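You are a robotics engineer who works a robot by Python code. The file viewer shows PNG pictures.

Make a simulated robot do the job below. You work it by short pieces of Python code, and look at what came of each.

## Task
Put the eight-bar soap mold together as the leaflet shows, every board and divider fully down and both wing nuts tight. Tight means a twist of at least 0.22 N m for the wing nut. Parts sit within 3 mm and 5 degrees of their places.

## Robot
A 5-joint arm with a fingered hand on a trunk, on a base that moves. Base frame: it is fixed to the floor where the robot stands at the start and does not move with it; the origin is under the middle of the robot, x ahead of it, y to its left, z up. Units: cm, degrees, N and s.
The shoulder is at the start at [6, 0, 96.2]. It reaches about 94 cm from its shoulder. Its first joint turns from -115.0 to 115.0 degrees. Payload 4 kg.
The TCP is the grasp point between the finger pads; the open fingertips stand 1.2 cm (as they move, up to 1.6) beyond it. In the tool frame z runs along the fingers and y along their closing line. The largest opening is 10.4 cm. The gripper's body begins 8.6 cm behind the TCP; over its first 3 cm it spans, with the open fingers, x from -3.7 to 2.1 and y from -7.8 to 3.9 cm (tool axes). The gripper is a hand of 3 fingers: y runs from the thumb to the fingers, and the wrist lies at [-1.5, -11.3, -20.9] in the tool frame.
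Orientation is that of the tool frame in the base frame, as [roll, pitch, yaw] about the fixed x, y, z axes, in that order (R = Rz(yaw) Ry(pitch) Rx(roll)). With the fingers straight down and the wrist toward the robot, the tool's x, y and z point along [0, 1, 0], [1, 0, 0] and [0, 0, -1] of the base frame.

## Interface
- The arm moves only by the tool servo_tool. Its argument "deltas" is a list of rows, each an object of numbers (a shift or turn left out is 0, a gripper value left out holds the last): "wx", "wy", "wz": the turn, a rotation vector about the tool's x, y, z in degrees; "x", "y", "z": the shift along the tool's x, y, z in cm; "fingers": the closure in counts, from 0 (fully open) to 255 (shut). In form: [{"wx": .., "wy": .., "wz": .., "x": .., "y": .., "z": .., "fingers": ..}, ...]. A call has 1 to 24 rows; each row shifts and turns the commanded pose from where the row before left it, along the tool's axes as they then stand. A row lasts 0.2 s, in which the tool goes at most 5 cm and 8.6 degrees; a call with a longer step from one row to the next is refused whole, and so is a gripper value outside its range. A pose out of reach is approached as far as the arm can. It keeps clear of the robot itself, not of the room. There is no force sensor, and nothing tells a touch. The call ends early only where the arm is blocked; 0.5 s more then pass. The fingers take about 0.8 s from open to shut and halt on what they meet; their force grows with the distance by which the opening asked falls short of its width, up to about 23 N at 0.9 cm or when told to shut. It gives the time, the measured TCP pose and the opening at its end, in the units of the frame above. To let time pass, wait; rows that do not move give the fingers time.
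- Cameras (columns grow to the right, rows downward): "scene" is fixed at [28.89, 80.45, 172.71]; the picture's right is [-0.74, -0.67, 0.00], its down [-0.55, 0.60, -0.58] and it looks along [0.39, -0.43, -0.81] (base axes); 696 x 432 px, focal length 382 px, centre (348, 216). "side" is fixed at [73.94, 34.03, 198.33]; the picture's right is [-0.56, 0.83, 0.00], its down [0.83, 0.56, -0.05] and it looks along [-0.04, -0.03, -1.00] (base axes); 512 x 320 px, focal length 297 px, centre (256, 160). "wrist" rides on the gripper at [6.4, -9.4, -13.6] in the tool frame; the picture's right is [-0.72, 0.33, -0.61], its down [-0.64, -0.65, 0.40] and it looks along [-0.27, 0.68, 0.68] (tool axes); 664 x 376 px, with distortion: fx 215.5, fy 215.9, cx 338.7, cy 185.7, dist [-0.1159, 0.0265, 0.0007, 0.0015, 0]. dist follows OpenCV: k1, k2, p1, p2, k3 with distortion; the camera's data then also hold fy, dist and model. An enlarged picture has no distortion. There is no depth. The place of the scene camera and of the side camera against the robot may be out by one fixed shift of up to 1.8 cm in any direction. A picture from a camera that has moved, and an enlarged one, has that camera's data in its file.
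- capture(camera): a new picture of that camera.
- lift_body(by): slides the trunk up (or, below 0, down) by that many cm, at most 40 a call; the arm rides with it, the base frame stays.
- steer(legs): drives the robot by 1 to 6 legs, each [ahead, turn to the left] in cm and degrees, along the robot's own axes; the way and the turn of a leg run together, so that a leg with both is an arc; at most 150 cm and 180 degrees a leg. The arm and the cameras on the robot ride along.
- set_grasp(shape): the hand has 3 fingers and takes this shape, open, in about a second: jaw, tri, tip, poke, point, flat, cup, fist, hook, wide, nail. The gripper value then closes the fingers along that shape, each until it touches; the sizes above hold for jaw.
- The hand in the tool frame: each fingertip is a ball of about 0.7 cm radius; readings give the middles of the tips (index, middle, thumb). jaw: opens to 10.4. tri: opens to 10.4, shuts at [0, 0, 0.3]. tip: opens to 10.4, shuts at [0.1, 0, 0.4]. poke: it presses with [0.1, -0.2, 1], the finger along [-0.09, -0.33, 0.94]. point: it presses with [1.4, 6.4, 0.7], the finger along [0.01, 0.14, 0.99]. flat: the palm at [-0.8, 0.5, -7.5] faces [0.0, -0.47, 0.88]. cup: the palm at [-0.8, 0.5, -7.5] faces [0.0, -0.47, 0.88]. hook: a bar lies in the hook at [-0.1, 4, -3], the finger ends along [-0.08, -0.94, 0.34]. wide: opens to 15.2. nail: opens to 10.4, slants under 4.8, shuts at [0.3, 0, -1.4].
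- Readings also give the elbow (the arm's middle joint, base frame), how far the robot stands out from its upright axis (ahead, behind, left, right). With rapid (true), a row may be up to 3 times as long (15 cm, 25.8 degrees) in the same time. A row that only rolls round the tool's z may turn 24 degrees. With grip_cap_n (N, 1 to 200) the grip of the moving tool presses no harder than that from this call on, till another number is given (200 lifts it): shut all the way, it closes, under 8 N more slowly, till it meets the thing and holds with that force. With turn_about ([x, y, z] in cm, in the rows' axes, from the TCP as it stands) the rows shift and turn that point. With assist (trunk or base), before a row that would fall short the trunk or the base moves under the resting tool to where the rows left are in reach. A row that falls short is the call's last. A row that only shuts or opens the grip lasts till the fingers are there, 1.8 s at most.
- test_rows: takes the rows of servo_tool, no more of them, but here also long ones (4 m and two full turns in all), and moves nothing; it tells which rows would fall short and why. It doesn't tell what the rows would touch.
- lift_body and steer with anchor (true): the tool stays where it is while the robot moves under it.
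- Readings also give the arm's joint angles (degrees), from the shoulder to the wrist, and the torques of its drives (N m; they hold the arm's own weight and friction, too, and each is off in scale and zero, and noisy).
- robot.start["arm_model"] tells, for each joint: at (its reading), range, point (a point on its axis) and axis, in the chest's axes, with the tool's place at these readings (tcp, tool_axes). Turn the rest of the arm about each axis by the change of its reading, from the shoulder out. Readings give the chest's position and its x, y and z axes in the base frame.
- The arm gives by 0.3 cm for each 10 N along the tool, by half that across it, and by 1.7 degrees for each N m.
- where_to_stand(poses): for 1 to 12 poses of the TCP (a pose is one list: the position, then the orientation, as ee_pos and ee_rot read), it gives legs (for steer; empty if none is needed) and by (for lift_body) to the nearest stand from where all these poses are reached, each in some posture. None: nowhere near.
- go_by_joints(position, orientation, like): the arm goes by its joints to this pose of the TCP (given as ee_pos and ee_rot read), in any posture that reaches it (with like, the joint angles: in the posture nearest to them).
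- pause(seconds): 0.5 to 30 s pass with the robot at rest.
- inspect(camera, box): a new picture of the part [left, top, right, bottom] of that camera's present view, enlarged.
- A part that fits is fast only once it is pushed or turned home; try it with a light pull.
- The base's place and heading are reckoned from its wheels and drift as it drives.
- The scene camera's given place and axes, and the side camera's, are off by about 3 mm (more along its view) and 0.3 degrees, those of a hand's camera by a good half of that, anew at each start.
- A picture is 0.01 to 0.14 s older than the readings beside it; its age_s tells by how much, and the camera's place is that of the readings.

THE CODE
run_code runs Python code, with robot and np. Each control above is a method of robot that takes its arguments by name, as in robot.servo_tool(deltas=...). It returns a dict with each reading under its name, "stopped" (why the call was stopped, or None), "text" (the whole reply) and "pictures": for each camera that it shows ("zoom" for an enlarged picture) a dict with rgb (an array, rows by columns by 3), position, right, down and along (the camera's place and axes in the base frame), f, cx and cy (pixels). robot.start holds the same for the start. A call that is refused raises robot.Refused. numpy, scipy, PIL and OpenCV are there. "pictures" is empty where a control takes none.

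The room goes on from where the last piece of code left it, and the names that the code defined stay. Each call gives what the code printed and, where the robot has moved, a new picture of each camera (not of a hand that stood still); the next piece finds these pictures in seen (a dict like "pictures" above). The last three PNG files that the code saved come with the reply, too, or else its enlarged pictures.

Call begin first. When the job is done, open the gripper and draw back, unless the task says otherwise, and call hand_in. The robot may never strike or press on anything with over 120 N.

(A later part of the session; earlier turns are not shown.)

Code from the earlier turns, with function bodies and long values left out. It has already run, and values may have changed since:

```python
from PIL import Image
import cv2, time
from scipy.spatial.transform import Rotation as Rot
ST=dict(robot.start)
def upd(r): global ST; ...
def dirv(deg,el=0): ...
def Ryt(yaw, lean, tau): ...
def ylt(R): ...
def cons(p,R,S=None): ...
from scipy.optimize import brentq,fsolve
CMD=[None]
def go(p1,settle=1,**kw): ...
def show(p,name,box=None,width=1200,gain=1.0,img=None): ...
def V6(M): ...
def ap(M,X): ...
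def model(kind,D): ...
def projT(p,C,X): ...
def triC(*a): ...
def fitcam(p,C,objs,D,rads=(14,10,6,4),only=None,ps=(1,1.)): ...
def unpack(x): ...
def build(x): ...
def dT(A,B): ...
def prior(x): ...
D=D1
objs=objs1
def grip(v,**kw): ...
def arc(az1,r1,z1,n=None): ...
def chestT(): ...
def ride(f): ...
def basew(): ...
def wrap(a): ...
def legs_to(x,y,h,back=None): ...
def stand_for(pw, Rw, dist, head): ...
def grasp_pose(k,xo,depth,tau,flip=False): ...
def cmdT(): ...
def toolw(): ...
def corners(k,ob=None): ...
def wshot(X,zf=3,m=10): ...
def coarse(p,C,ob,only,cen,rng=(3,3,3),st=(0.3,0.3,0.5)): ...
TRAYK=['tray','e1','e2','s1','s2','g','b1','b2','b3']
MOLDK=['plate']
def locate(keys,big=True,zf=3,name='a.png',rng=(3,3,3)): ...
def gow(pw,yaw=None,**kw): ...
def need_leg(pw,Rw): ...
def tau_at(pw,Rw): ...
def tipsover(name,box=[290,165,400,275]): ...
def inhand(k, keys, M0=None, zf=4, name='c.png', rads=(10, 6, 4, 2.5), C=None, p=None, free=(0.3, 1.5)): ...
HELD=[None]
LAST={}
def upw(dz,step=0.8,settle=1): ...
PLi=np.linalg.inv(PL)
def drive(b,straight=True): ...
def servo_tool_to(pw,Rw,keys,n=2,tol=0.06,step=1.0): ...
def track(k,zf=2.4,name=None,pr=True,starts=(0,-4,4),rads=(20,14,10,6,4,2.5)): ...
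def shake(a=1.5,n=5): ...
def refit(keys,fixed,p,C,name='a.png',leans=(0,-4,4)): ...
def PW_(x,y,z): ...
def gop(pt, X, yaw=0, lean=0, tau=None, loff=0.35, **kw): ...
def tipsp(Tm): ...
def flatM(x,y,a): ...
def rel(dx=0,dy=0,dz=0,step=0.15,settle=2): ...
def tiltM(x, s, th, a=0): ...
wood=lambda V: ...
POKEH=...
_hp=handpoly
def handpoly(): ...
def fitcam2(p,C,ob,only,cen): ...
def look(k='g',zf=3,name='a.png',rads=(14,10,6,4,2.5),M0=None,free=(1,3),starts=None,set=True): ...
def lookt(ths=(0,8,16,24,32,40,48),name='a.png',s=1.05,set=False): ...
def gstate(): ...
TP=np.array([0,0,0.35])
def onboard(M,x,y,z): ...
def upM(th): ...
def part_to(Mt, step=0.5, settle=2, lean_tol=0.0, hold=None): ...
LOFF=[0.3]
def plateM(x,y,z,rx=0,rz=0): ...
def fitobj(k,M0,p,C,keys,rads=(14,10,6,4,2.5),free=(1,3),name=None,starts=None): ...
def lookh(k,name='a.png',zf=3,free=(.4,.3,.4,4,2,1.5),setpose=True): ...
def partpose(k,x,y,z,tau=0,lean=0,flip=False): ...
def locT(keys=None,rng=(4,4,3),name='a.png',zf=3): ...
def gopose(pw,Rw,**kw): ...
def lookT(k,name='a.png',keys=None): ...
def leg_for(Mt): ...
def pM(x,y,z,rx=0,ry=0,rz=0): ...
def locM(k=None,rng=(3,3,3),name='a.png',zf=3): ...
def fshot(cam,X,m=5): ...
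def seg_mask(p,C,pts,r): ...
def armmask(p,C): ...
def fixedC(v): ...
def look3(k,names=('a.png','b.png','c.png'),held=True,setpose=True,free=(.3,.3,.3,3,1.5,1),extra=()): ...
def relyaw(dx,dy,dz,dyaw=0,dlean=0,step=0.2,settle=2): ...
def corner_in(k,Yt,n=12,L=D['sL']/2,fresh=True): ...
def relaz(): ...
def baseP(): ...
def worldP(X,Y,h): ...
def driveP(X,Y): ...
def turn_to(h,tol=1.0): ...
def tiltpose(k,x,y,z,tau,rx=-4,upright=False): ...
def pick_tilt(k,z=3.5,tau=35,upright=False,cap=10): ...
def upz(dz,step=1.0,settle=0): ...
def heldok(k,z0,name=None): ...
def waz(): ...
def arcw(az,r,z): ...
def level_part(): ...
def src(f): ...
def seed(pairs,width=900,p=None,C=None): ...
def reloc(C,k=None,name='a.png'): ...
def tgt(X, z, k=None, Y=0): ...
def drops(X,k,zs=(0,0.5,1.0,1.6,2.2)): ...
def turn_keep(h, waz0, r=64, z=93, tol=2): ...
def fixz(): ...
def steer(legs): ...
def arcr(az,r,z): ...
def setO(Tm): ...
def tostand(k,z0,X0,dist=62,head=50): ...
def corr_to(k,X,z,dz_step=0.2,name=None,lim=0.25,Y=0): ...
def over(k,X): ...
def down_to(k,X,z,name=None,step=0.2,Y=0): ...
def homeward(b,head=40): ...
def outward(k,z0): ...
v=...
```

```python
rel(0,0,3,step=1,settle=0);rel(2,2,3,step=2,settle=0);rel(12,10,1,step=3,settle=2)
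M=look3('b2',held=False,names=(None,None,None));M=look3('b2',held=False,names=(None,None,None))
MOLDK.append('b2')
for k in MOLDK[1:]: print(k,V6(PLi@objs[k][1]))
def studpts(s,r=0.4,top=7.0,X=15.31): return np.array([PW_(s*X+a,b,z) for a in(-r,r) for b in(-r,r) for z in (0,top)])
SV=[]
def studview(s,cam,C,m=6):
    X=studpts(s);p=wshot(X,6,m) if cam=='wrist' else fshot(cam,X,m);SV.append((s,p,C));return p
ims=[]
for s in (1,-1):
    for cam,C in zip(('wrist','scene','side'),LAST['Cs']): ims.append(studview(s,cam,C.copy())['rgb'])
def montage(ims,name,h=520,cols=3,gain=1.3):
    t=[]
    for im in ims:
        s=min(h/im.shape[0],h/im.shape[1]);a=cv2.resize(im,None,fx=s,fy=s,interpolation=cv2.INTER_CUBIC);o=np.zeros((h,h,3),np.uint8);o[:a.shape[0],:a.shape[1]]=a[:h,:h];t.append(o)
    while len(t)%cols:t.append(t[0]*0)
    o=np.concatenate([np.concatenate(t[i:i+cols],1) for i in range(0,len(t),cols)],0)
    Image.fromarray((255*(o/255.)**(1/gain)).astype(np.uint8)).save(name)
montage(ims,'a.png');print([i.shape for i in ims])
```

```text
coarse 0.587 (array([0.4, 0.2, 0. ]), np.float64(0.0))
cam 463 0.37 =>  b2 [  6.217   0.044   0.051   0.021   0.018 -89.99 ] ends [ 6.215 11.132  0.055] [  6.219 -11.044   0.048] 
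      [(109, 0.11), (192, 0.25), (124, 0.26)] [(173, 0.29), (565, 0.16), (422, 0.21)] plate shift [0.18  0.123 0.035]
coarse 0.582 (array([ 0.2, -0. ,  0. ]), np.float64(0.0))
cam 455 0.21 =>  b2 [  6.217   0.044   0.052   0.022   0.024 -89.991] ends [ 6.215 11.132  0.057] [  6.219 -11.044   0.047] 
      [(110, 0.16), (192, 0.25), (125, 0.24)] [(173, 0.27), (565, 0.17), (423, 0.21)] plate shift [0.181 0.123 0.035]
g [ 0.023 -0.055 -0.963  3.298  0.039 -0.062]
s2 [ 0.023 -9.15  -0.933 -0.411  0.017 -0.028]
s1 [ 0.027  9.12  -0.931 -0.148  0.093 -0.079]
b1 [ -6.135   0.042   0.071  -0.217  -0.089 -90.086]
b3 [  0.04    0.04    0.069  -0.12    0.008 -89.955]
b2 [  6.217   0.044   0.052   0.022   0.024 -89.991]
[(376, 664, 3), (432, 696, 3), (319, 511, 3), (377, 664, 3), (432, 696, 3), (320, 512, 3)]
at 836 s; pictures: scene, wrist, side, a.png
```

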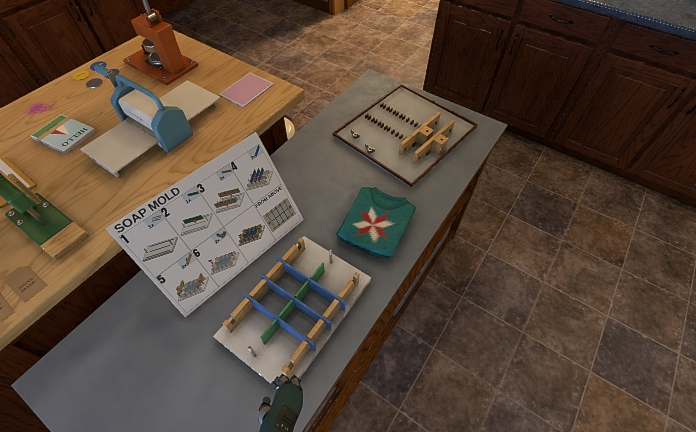

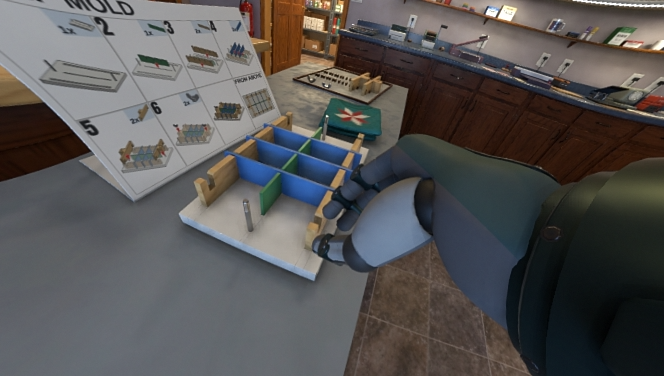

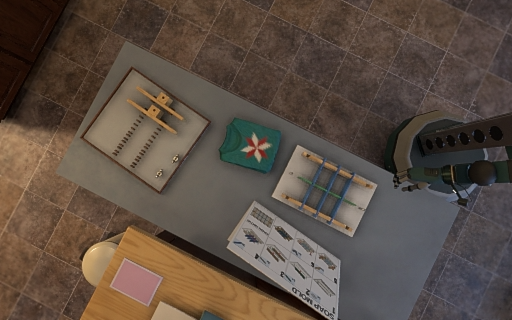

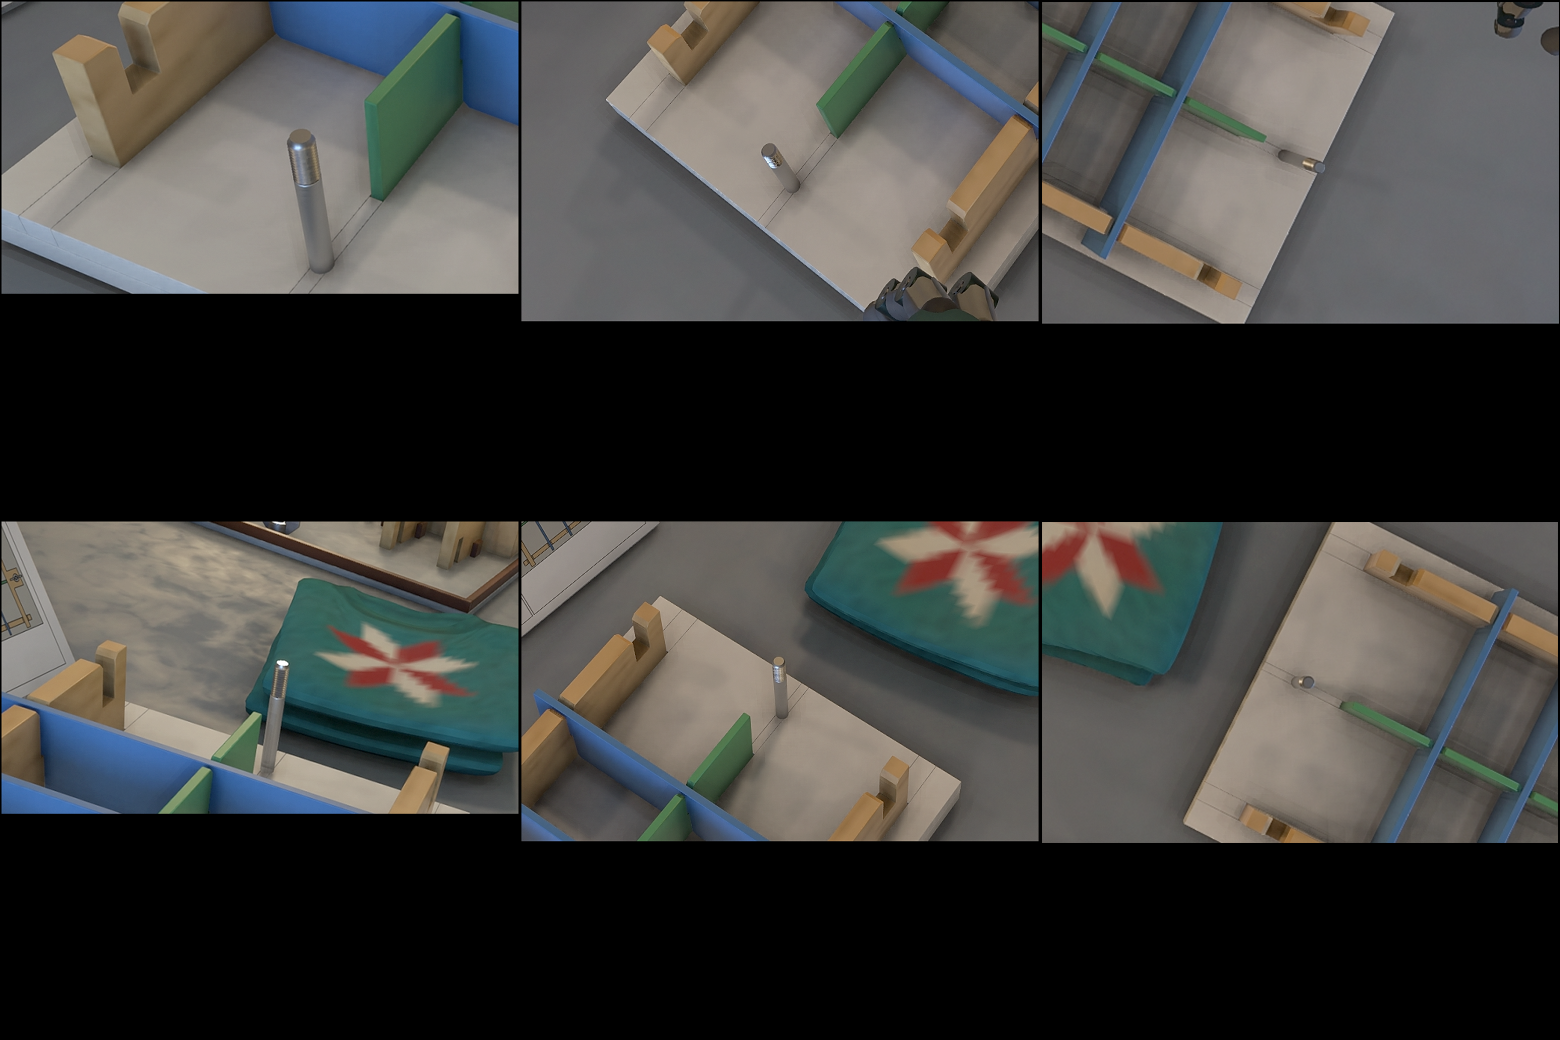

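```python
objs['g']=('green',pM(0.02,0.0,-0.96))
M=look3('b2',held=False,names=('b.png',None,None))
for k in MOLDK[1:]: print(k,V6(PLi@objs[k][1]))
print([ (k,np.round(c[:3,3],2)) for k,c in zip('wsd',LAST['Cs'])])
SV=[(s,p,LAST['Cs'][i%3].copy()) for i,(s,p,C) in enumerate(SV)]
def studover(X=15.31,Y=0,top=7.0,r=0.4,name='a.png',SVs=None,th=1.9):
    ims=[]
    for s,p,C in (SVs or SV):
        u=projT(p,C,studpts(s));c=u.mean(0);h=max(np.ptp(u,axis=0).max()*0.62,30);x0,y0=int(c[0]-h),int(c[1]-h);z=520/(2*h)
        im=cv2.warpAffine(p['rgb'],np.array([[z,0,-x0*z+(z-1)/2],[0,z,-y0*z+(z-1)/2]]),(520,520),flags=cv2.INTER_CUBIC)
        a=np.linspace(0,2*np.pi,24)
        for zz,rr in ((0,r),(top,r-0.07),(top-th,r)):
            for q in projT(p,C,np.array([PW_(s*X+rr*np.cos(t),Y+rr*np.sin(t),zz) for t in a])): cv2.circle(im,(int((q[0]-x0)*z),int((q[1]-y0)*z)),1,(255,0,255),-1)
        ims.append(im)
    montage(ims,name)
studover()
```

```text
coarse 0.607 (array([ 0.2, -0. ,  0. ]), np.float64(0.0))
cam 493 0.28 =>  b2 [  6.216   0.044   0.052   0.015   0.031 -89.994] ends [ 6.215 11.132  0.058] [  6.218 -11.043   0.046] 
      [(111, 0.17), (192, 0.24), (124, 0.25)] [(172, 0.28), (567, 0.17), (386, 0.19)] plate shift [0.181 0.123 0.034]
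g [ 0.033  0.001 -0.96  -0.799  0.     0.   ]
s2 [ 0.023 -9.148 -0.933 -0.387  0.017 -0.028]
s1 [ 0.026  9.123 -0.931 -0.125  0.093 -0.079]
b1 [ -6.134   0.051   0.071  -0.203  -0.089 -90.086]
b3 [  0.041   0.05    0.069  -0.106   0.008 -89.955]
b2 [  6.216   0.044   0.052   0.015   0.031 -89.994]
[('w', array([ 47.58,  89.94, 106.49])), ('s', array([ 29.81,  80.95, 172.07])), ('d', array([ 74.83,  34.8 , 197.35]))]
at 836 s; pictures: b.png, a.png
```

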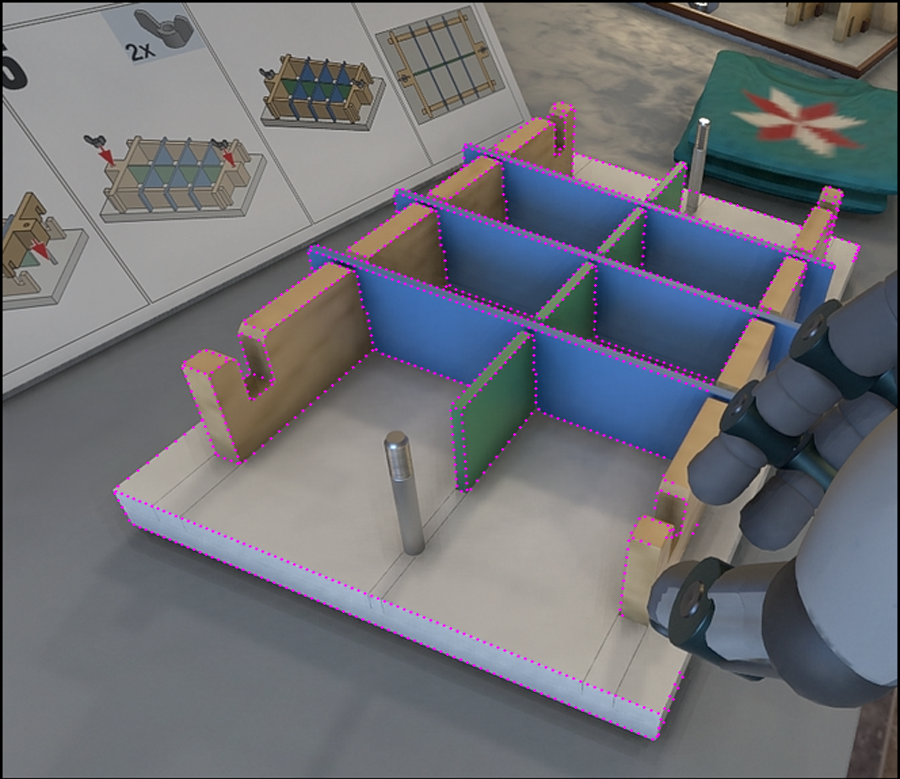

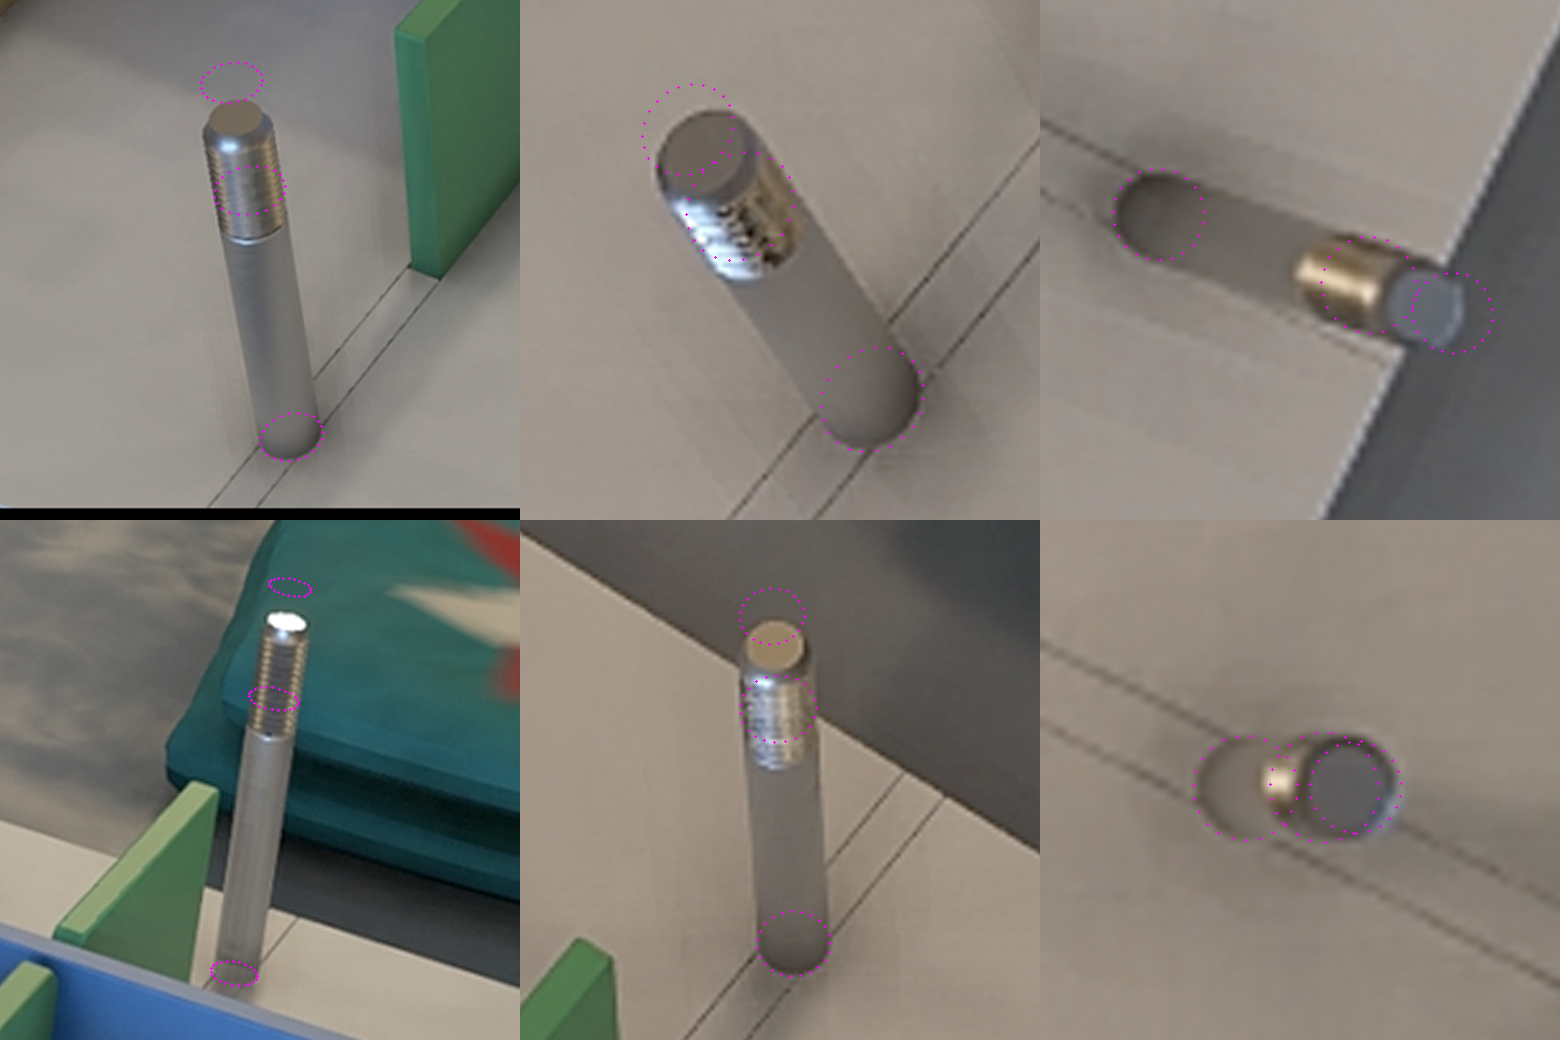

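```python
studover(top=6.42,th=1.92)
print(D['hy'],D['kd'],D['kw']);print(model('end',D)[1])
for k in ('e1','e2'): print(k,V6(objs[k][1]),ap(objs[k][1],np.array([[0,D['hy'],0]])))
```

```text
2.593232590817541 3.3983003666434253 3.974353515625768
[[-11.082  -9.781  -0.578   0.578   0.      4.941]
 [ -9.781  -8.474  -0.578   0.578   2.495   4.941]
 [ -8.474   8.474  -0.578   0.578   0.      4.941]
 [  8.474   9.781  -0.578   0.578   2.495   4.941]
 [  9.781  11.082  -0.578   0.578   0.      4.941]
 [ -1.987   1.987   0.578   3.977   0.      4.941]]
e1 [ 73.22  -12.276  76.841   0.038   0.026  89.187] [[ 70.627 -12.239  76.843]]
e2 [ 79.297 -12.359  76.842   0.054  -0.003  89.198] [[ 76.704 -12.323  76.844]]
at 836 s; pictures: a.png
```

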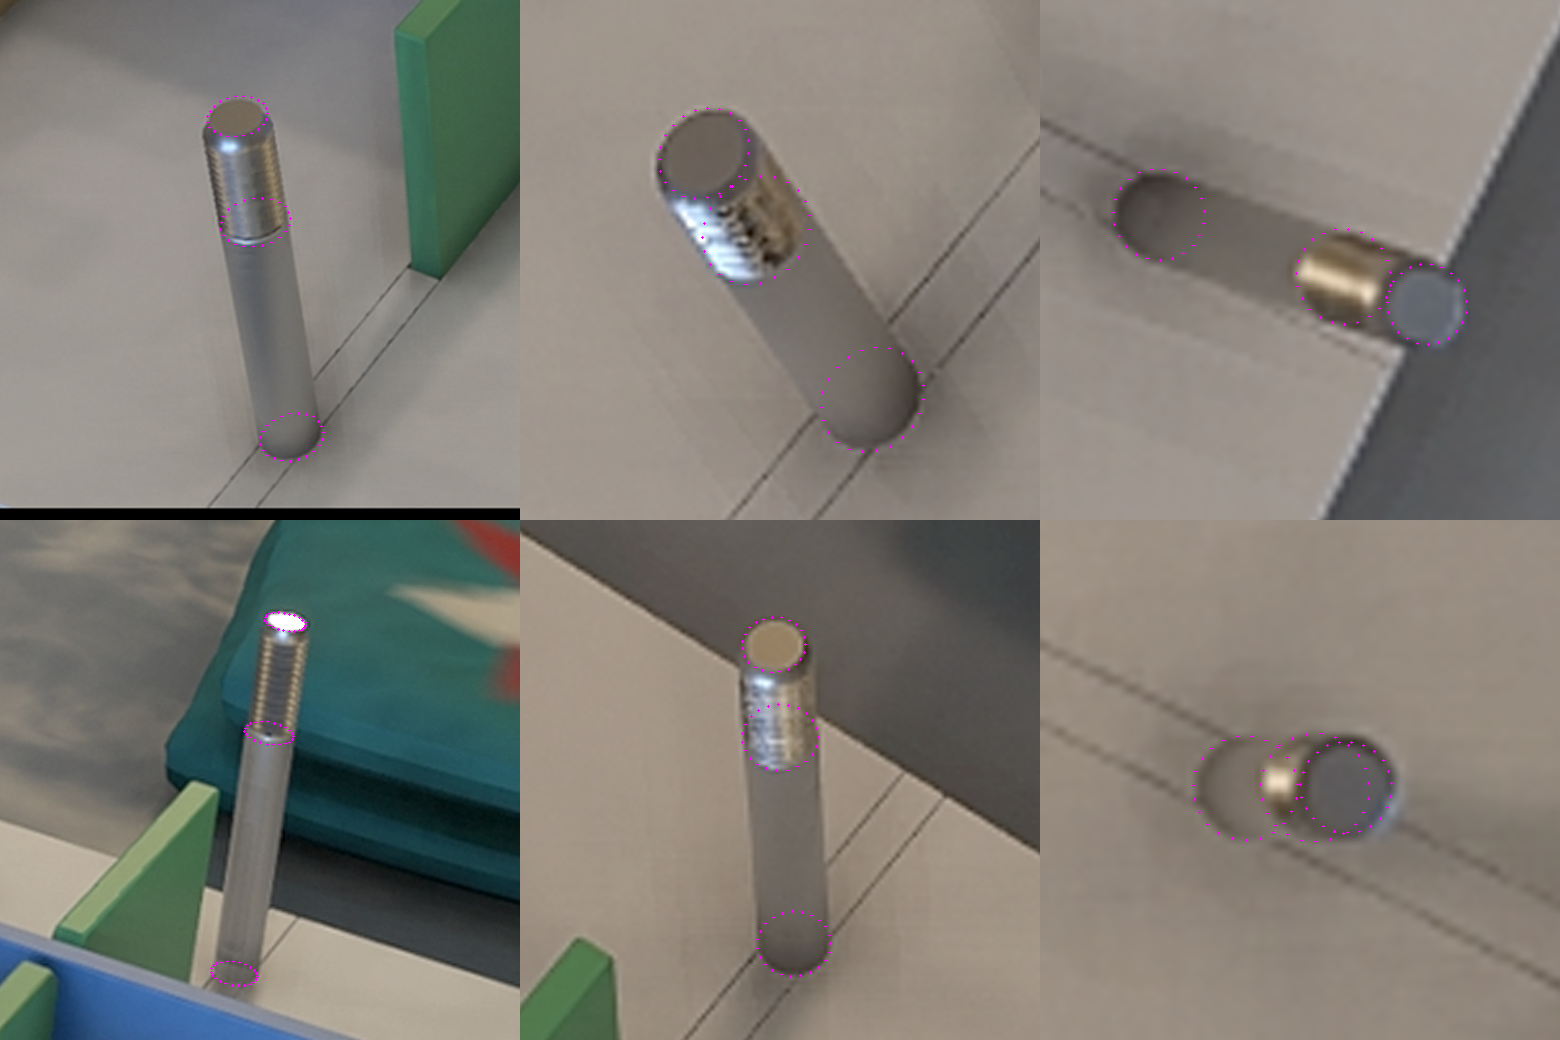

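```python
STX,STT=15.31,6.42
def blockpose(k,y=2.45,z=2.6,tau=-20,x=0.15):
    M=objs[k][1];R=M[:3,:3]@Ryt(0,0,tau);return ap(M,np.array([[x,y,z]],float))[0]-R@TP,R
def pinax(): return int(np.argmax(np.abs(HELD[0][1,:3])))
def level_part():
    y,l,t=ylt(CMD[0][1]);M=toolw()@HELD[0];n=M[:3,pinax()];e=np.degrees(np.arcsin(n[2]))*np.sign(n@toolw()[:3,1]);go(CMD[0][0],lean=l-e,settle=0)
def part_to(Mt,step=0.5,settle=2):
    Hh=HELD[0];j=pinax();b=basew();S=np.r_[b[:2]+6*dirv(b[2])[:2],0];Td=Mt@np.linalg.inv(Hh);y,l,t=ylt(Td[:3,:3])
    def f(v):
        R=Ryt(*v);pw=Mt[:3,3]-R@Hh[:3,3];e=Rot.from_matrix(Mt[:3,:3].T@R@Hh[:3,:3]).as_rotvec(degrees=True)
        return [e[1-j],e[2],cons(pw,R,S)*57]
    v=fsolve(f,[y,l,t]);R=Ryt(*v);pw=Mt[:3,3]-R@Hh[:3,3]
    pit=Rot.from_matrix(Mt[:3,:3].T@R@Hh[:3,:3]).as_rotvec(degrees=True)[j]
    gow(pw,yaw=v[0],lean=v[1]+LOFF[0],step=step,settle=settle);return pit
pg,Rg=blockpose('e1');b=stand_for(pg,Rg,56,90);print(pg,ylt(Rg),b,ap(PLi,np.array([[b[0],b[1],0]]))[0])
upz(97-toolw()[2,3],step=2.5);arcr(-90,54,97)
turn_to(97.3,2);driveP(-15,57);locM(None,rng=(4,4,3),name=None);print(baseP())
arcr(-50,52,99);driveP(-108,57);drive(b);turn_to(90,2)
gopose(pg+[-2,-6,15],Rg,step=3)
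p,C=locT(rng=(6,6,4));print(tau_at(pg,Rg),baseP())
```

```text
[ 70.654 -12.088  79.771] [ 89.187  -0.026 -19.962] [ 40.928 -80.017  90.   ] [-136.972   41.966  -78.682]
base [10.214 39.292 94.651] wanted [10.581 39.073  0.   ]
plate frame [-14.736  57.336  94.651]
coarse 0.581 (array([0.5, 1.4, 0. ]), np.float64(1.0))
coarse 0.578 (array([-0., -0.,  0.]), np.float64(0.0))
cam 1125 0.25 tool [62.906 48.555 96.839] [-33.31    4.883  31.613] was [63.578 49.645 96.8  ] [-31.981   4.818  32.146] base [ 9.316 39.441 93.322]
[-14.474  58.207  93.322]
base [ 22.075 -52.157  98.05 ] wanted [ 22.349 -53.18    0.   ]
plate frame [-106.95    57.142   98.05 ]
base [ 41.596 -80.329 124.652] wanted [ 40.928 -80.017  90.   ]
coarse 0.615 (array([ 0.9, -0.6,  0. ]), np.float64(0.5))
coarse 0.657 (array([-0. , -0.2,  0. ]), np.float64(-0.5))
cam 633 0.16 tool [ 67.954 -17.114  94.668] [ 88.652  -0.43  -19.386] was [ 68.654 -18.088  94.771] [ 89.187  -0.091 -19.792] base [ 40.339 -79.135  87.911]
-20.50154356785756 [-136.022   42.439   87.911]
at 866 s; pictures: scene, wrist, side, a.png
```

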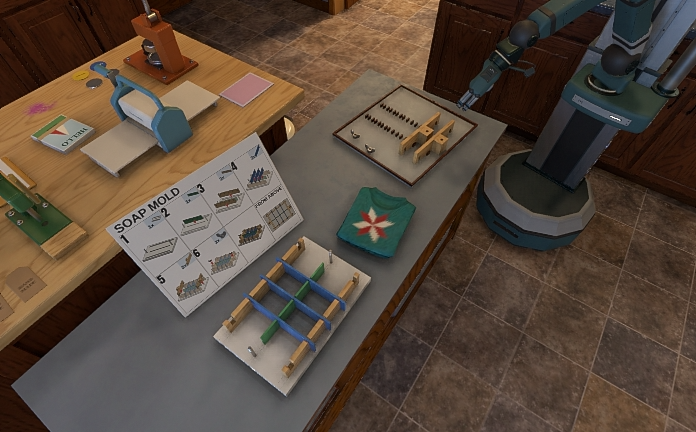

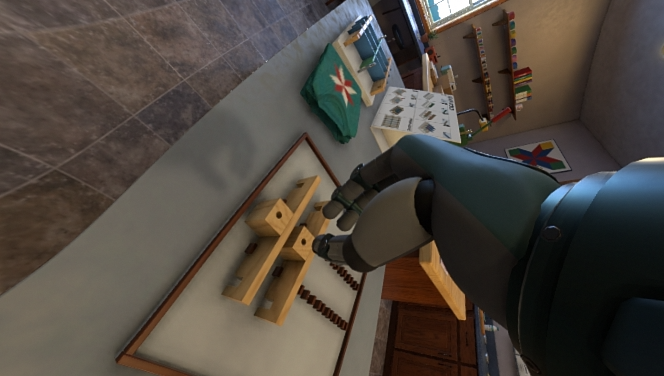

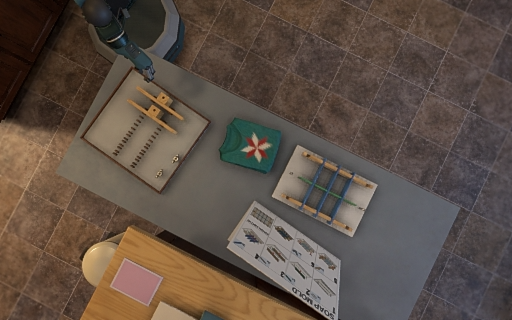

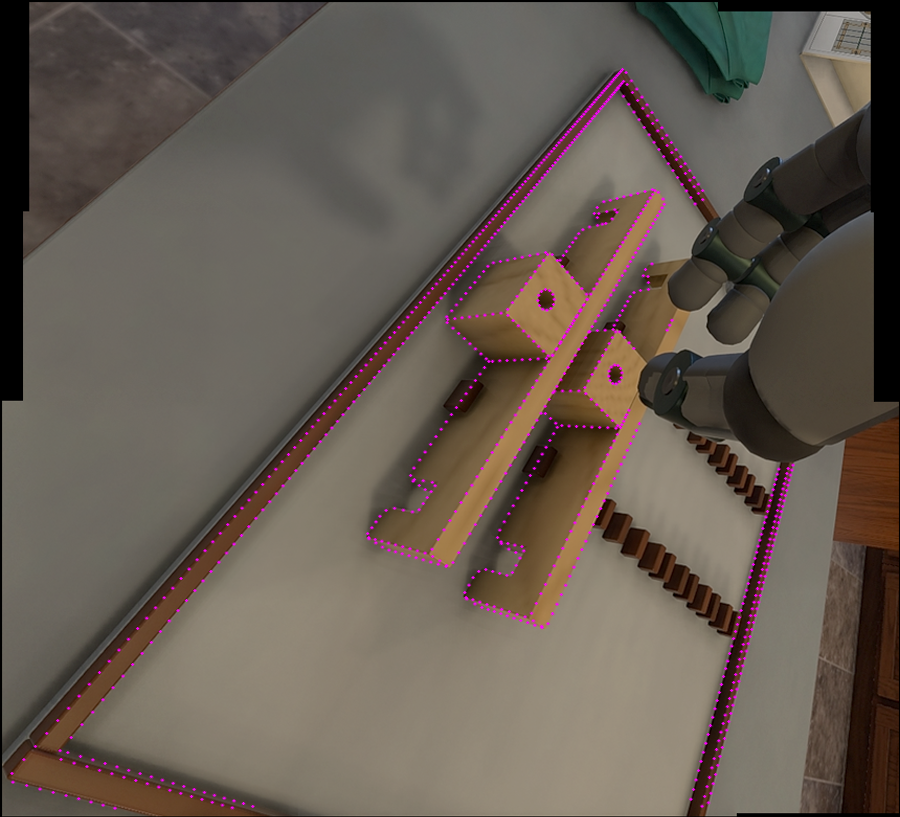

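```python
grip(115)
pg,Rg=blockpose('e1',y=2.45,z=2.7,tau=-20.5)
gopose(pg+[0,0,4.5],Rg,step=2,settle=2);locT(rng=(1.5,1.5,1),name=None)
gopose(pg+[0,0,3.4],Rg,step=0.6,settle=2);locT(rng=None,name=None)
gopose(pg,Rg,step=0.5,settle=2);locT(rng=None,name='b.png');print('wanted',pg,ylt(Rg))
print(ap(np.linalg.inv(objs['e1'][1])@LAST['Tm'],np.array(ST['fingertips'])))
tipsover('a.png',[270,150,410,300]);
```

```text
115 w 5.56 [[0.62, 3.52, 0.41], [-1.13, 3.52, 0.34], [-0.06, -3.69, 0.35]]
coarse 0.633 (array([0.3, 0. , 0. ]), np.float64(0.0))
coarse 0.653 (array([-0. ,  0.2,  0. ]), np.float64(0.5))
cam 668 0.17 tool [ 70.362 -12.16   84.452] [ 89.011  -0.04  -19.929] was [ 70.652 -12.088  84.37 ] [ 89.187   0.313 -20.668] base [ 39.834 -79.111  87.736]
coarse 0.627 (array([ 0.2, -0. ,  0. ]), np.float64(0.0))
cam 704 0.2 tool [ 70.593 -12.054  83.249] [ 89.181   0.07  -20.251] was [ 70.652 -12.088  83.27 ] [ 89.187   0.328 -21.01 ] base [ 39.772 -79.055  87.729]
coarse 0.643 (array([-0., -0.,  0.]), np.float64(0.0))
cam 799 0.22 tool [ 70.712 -12.118  79.895] [ 89.126   0.077 -20.308] was [ 70.652 -12.088  79.87 ] [ 89.187   0.232 -21.027] base [ 39.759 -79.061  87.668]
wanted [ 70.652 -12.088  79.87 ] [ 89.187  -0.026 -20.462]
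[[ 3.642  2.947  2.459]
 [ 3.639  1.33   3.133]
 [-3.569  2.338  2.738]]
[[0.62, 3.52, 0.41], [-1.13, 3.52, 0.34], [-0.06, -3.69, 0.35]]
at 872 s; pictures: scene, wrist, side, b.png, a.png
```

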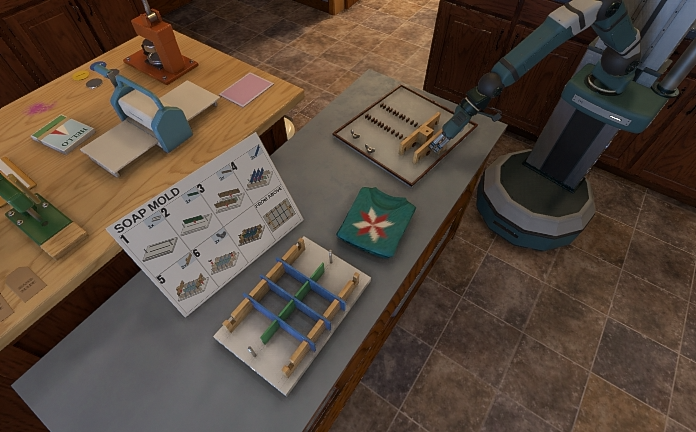

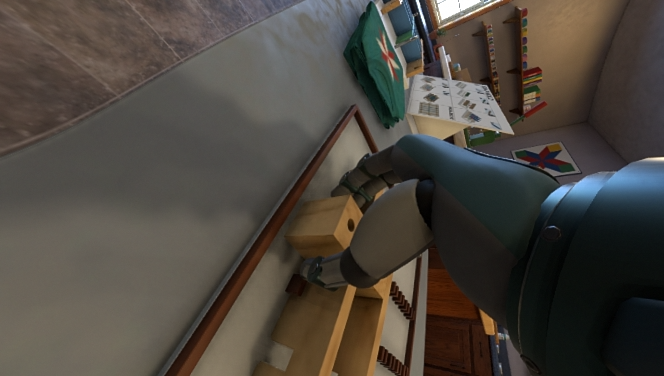

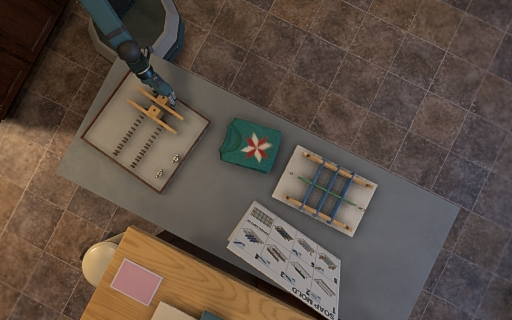

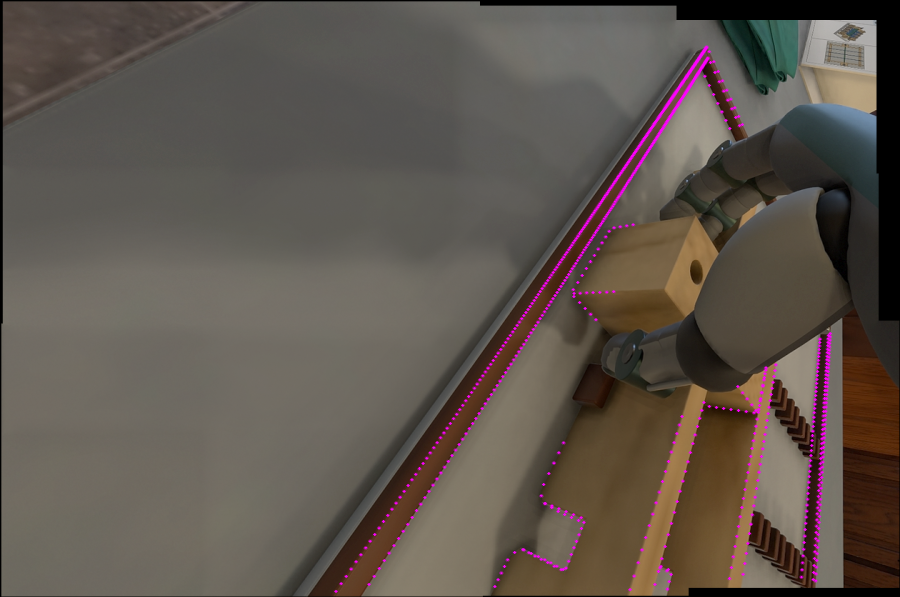

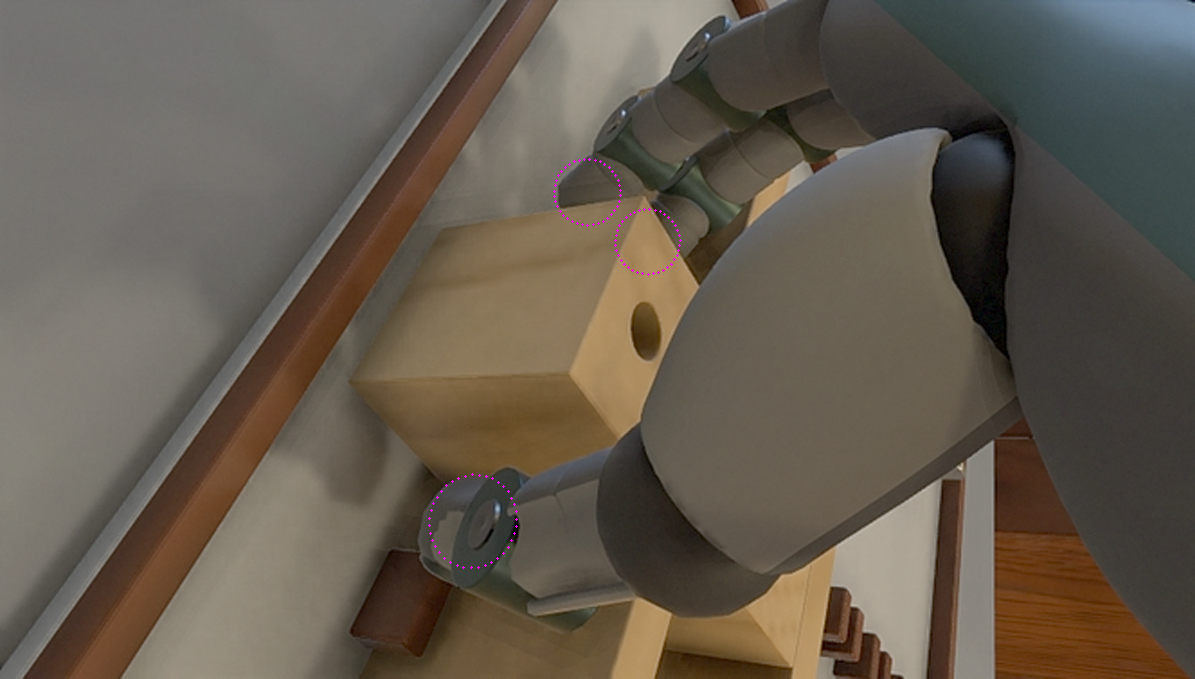

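```python
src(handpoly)
pg,Rg=blockpose('e1',y=2.53,z=2.7,tau=-20.5);gopose(pg,Rg,step=0.2,settle=2);locT(rng=None,name=None)
HELD[0]=np.linalg.inv(LAST['Tm'])@objs['e1'][1]
grip(255,grip_cap_n=14);upw(0.6,0.3);track('e1')
upd(robot.pause(seconds=2));track('e1',name='b.png')
pw=robot.capture(camera='wrist')['pictures']['wrist'];im=pw['rgb'].copy();cv2.polylines(im,[np.array(handpoly(),np.int32)],True,(255,0,255),1);show(pw,'a.png',width=1300,gain=1.5,img=im)
```

```text
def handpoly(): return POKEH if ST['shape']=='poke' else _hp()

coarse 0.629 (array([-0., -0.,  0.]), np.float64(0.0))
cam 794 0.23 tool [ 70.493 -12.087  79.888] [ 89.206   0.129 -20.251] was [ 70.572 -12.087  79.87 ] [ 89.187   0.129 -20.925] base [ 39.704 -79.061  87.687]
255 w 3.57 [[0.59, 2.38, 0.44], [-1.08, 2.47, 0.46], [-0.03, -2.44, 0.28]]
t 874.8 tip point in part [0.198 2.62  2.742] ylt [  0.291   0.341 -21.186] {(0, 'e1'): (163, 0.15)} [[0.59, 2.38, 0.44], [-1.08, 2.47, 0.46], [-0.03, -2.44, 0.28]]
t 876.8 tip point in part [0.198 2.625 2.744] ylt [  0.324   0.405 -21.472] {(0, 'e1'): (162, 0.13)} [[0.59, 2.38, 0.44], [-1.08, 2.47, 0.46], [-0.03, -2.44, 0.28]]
at 877 s; pictures: scene, wrist, side, b.png, a.png
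```

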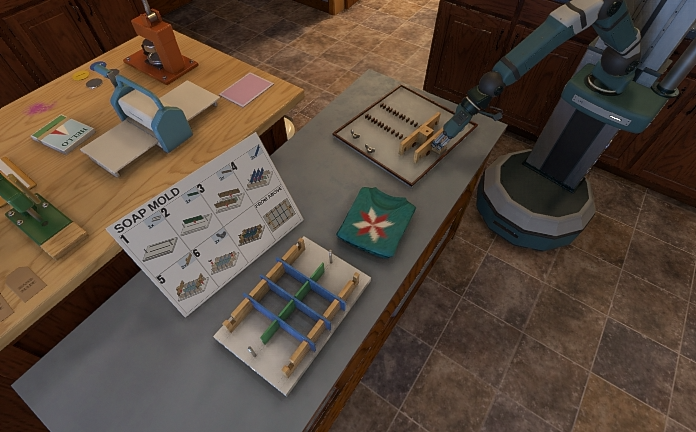

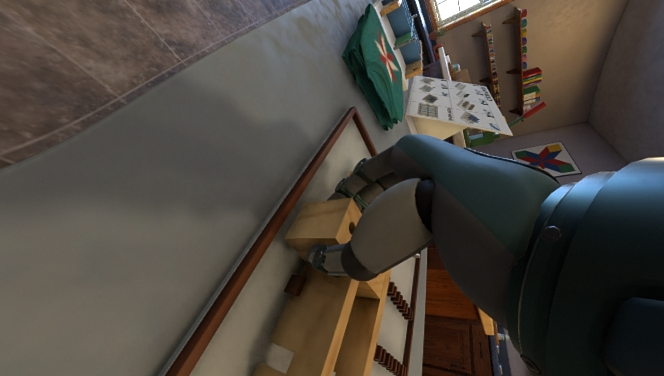

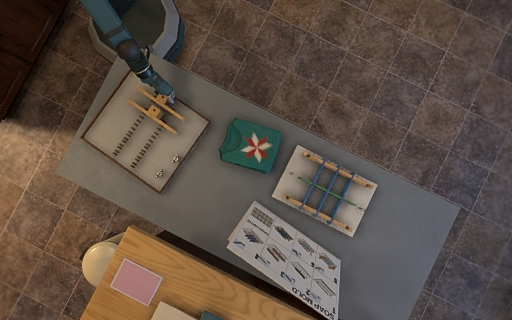

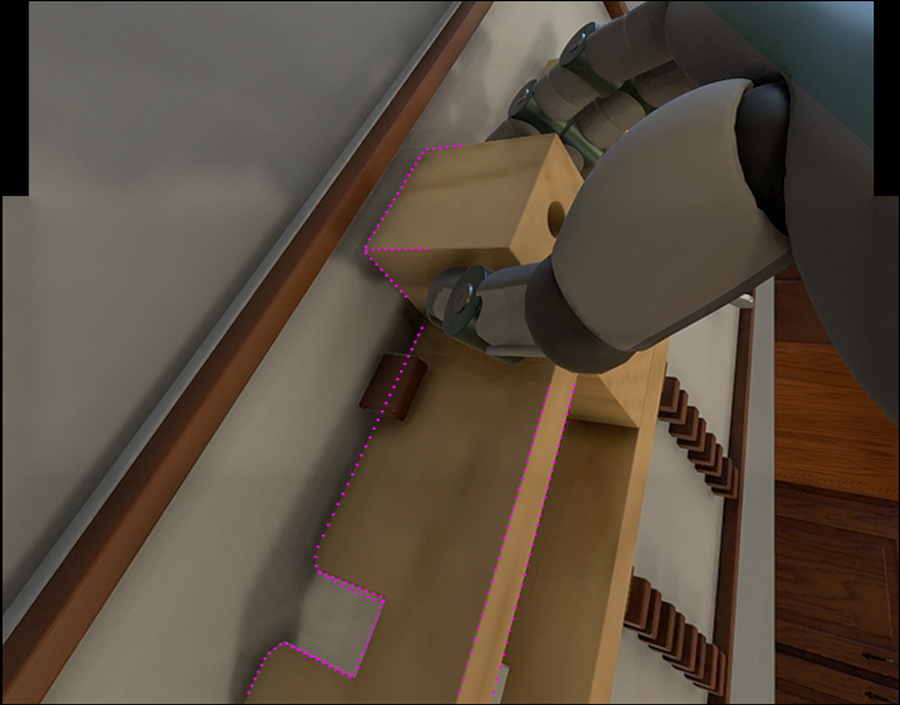

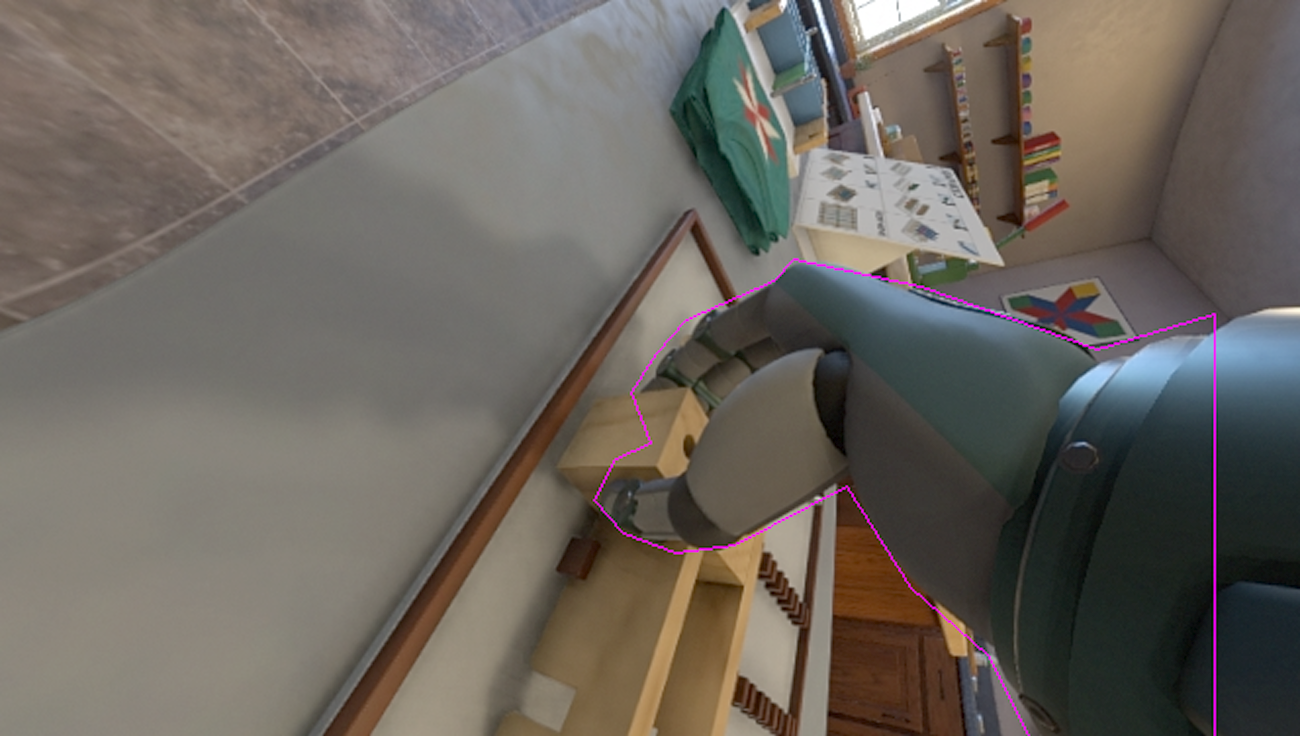

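```python
HP0=np.array(_hp());print(HP0)
HMASK=[None]
def handpoly():
    if HMASK[0] is not None: return HMASK[0]
    return POKEH if ST['shape']=='poke' else _hp()
s=1300/664
HMASK[0]=[(x/s,y/s) for x,y in [(596,500),(612,476),(672,468),(694,420),(706,402),(694,380),(640,380),(660,345),(700,310),(740,295),(795,260),(1095,346),(1215,314),(1215,740),(1030,740),(990,655),(910,585),(848,488),(735,548),(678,553),(622,533)]]
for i in range(4):
    upd(robot.pause(seconds=4));track('e1',name='b.png' if i==3 else None)
```

```text
[[322 200]
 [335 180]
 [350 163]
 [395 143]
 [405 132]
 [470 146]
 [560 178]
 [620 160]
 [620 376]
 [525 376]
 [505 335]
 [465 300]
 [432 248]
 [375 278]
 [345 282]
 [318 272]
 [303 255]
 [314 234]
 [332 226]]
t 880.8 tip point in part [0.209 2.649 2.735] ylt [  0.472  -0.013 -21.123] {(0, 'e1'): (196, 0.14)} [[0.59, 2.38, 0.44], [-1.22, 2.37, 0.43], [-0.01, -2.57, 0.26]]
t 884.8 tip point in part [0.201 2.62  2.741] ylt [  0.286   0.812 -20.945] {(0, 'e1'): (194, 0.13)} [[0.75, 2.39, 0.31], [-1.13, 2.52, 0.41], [-0.02, -2.56, 0.31]]
t 888.8 tip point in part [0.216 2.631 2.739] ylt [  0.325   0.619 -21.023] {(0, 'e1'): (197, 0.14)} [[0.6, 2.45, 0.38], [-1.08, 2.41, 0.35], [-0.12, -2.53, 0.26]]
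t 892.8 tip point in part [0.219 2.628 2.738] ylt [  0.361   0.616 -21.061] {(0, 'e1'): (197, 0.13)} [[0.6, 2.45, 0.38], [-1.08, 2.41, 0.35], [-0.12, -2.53, 0.26]]
at 893 s; pictures: scene, wrist, side, b.png
```

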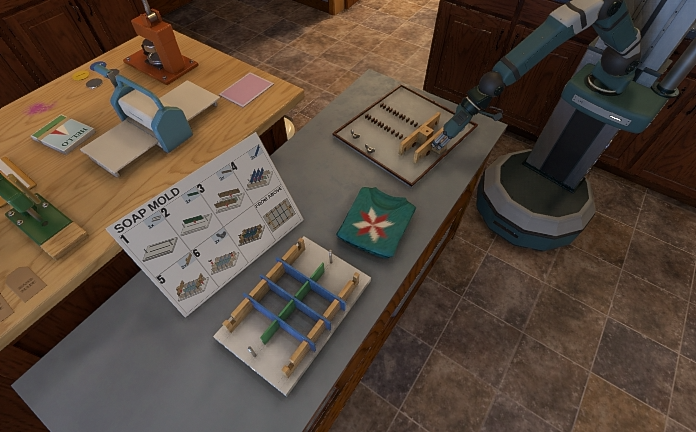

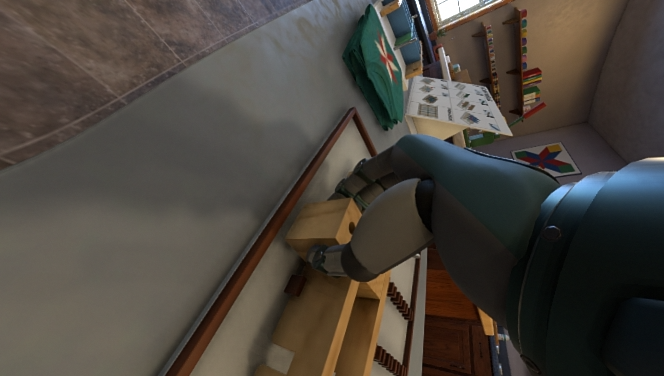

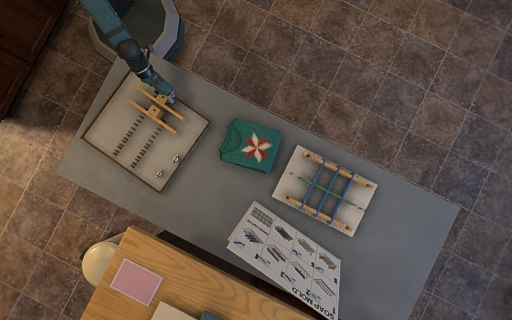

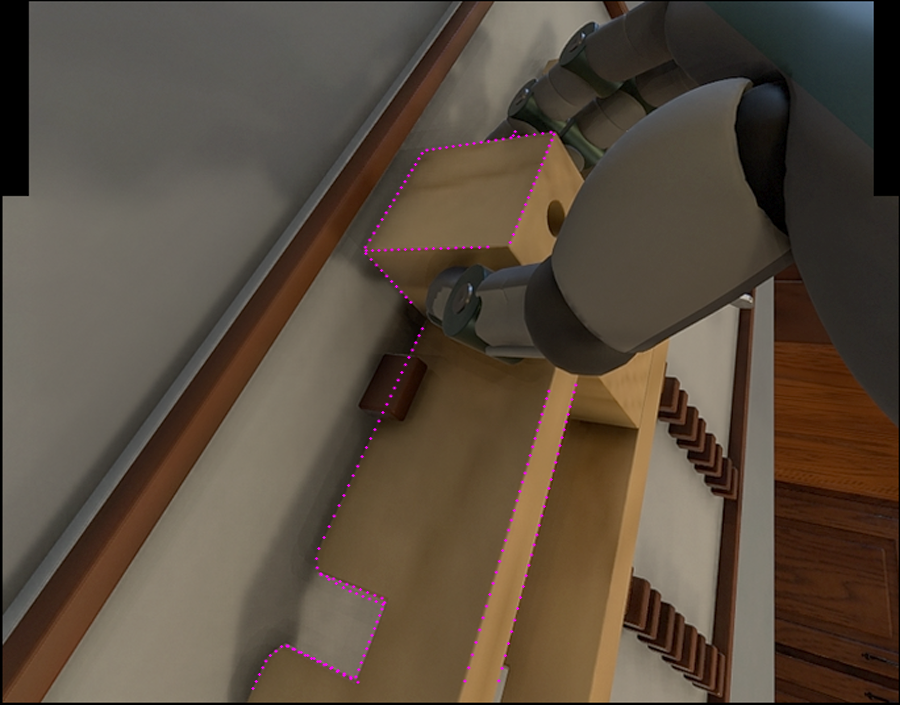

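```python
upw(1.6,0.5);track('e1');upd(robot.pause(seconds=3));track('e1')
h=ylt(np.linalg.inv(HELD[0])[:3,:3])
if abs(h[2]+21)<3:
    upw(10,1.5,1);heldok('e1',2.74,name='b.png');level_part();TRAYK.remove('e1');fixz();print(toolw()[:3,3],waz(),relaz(),baseP())
```

```text
t 894.2 tip point in part [0.224 2.603 2.752] ylt [  1.2     0.211 -22.44 ] {(0, 'e1'): (207, 0.17)} [[0.6, 2.45, 0.38], [-1.08, 2.41, 0.35], [0.12, -2.65, 0.29]]
t 897.2 tip point in part [0.226 2.623 2.763] ylt [  0.243   0.879 -21.914] {(0, 'e1'): (208, 0.15)} [[0.72, 2.35, 0.38], [-1.08, 2.41, 0.35], [-0.05, -2.7, 0.24]]
t 899.9 tip point in part [0.235 2.605 2.759] ylt [  0.872   0.16  -23.074] {(0, 'e1'): (209, 0.14)} [[0.6, 2.43, 0.39], [-1.08, 2.41, 0.35], [0.14, -2.53, 0.31]]
[ 70.493 -12.087  92.11 ] (np.float64(63.39237584863727), np.float64(68.20312209854745)) -24.294787916125642 [-135.869   43.059   87.687]
at 901 s; pictures: scene, wrist, side, b.png
```

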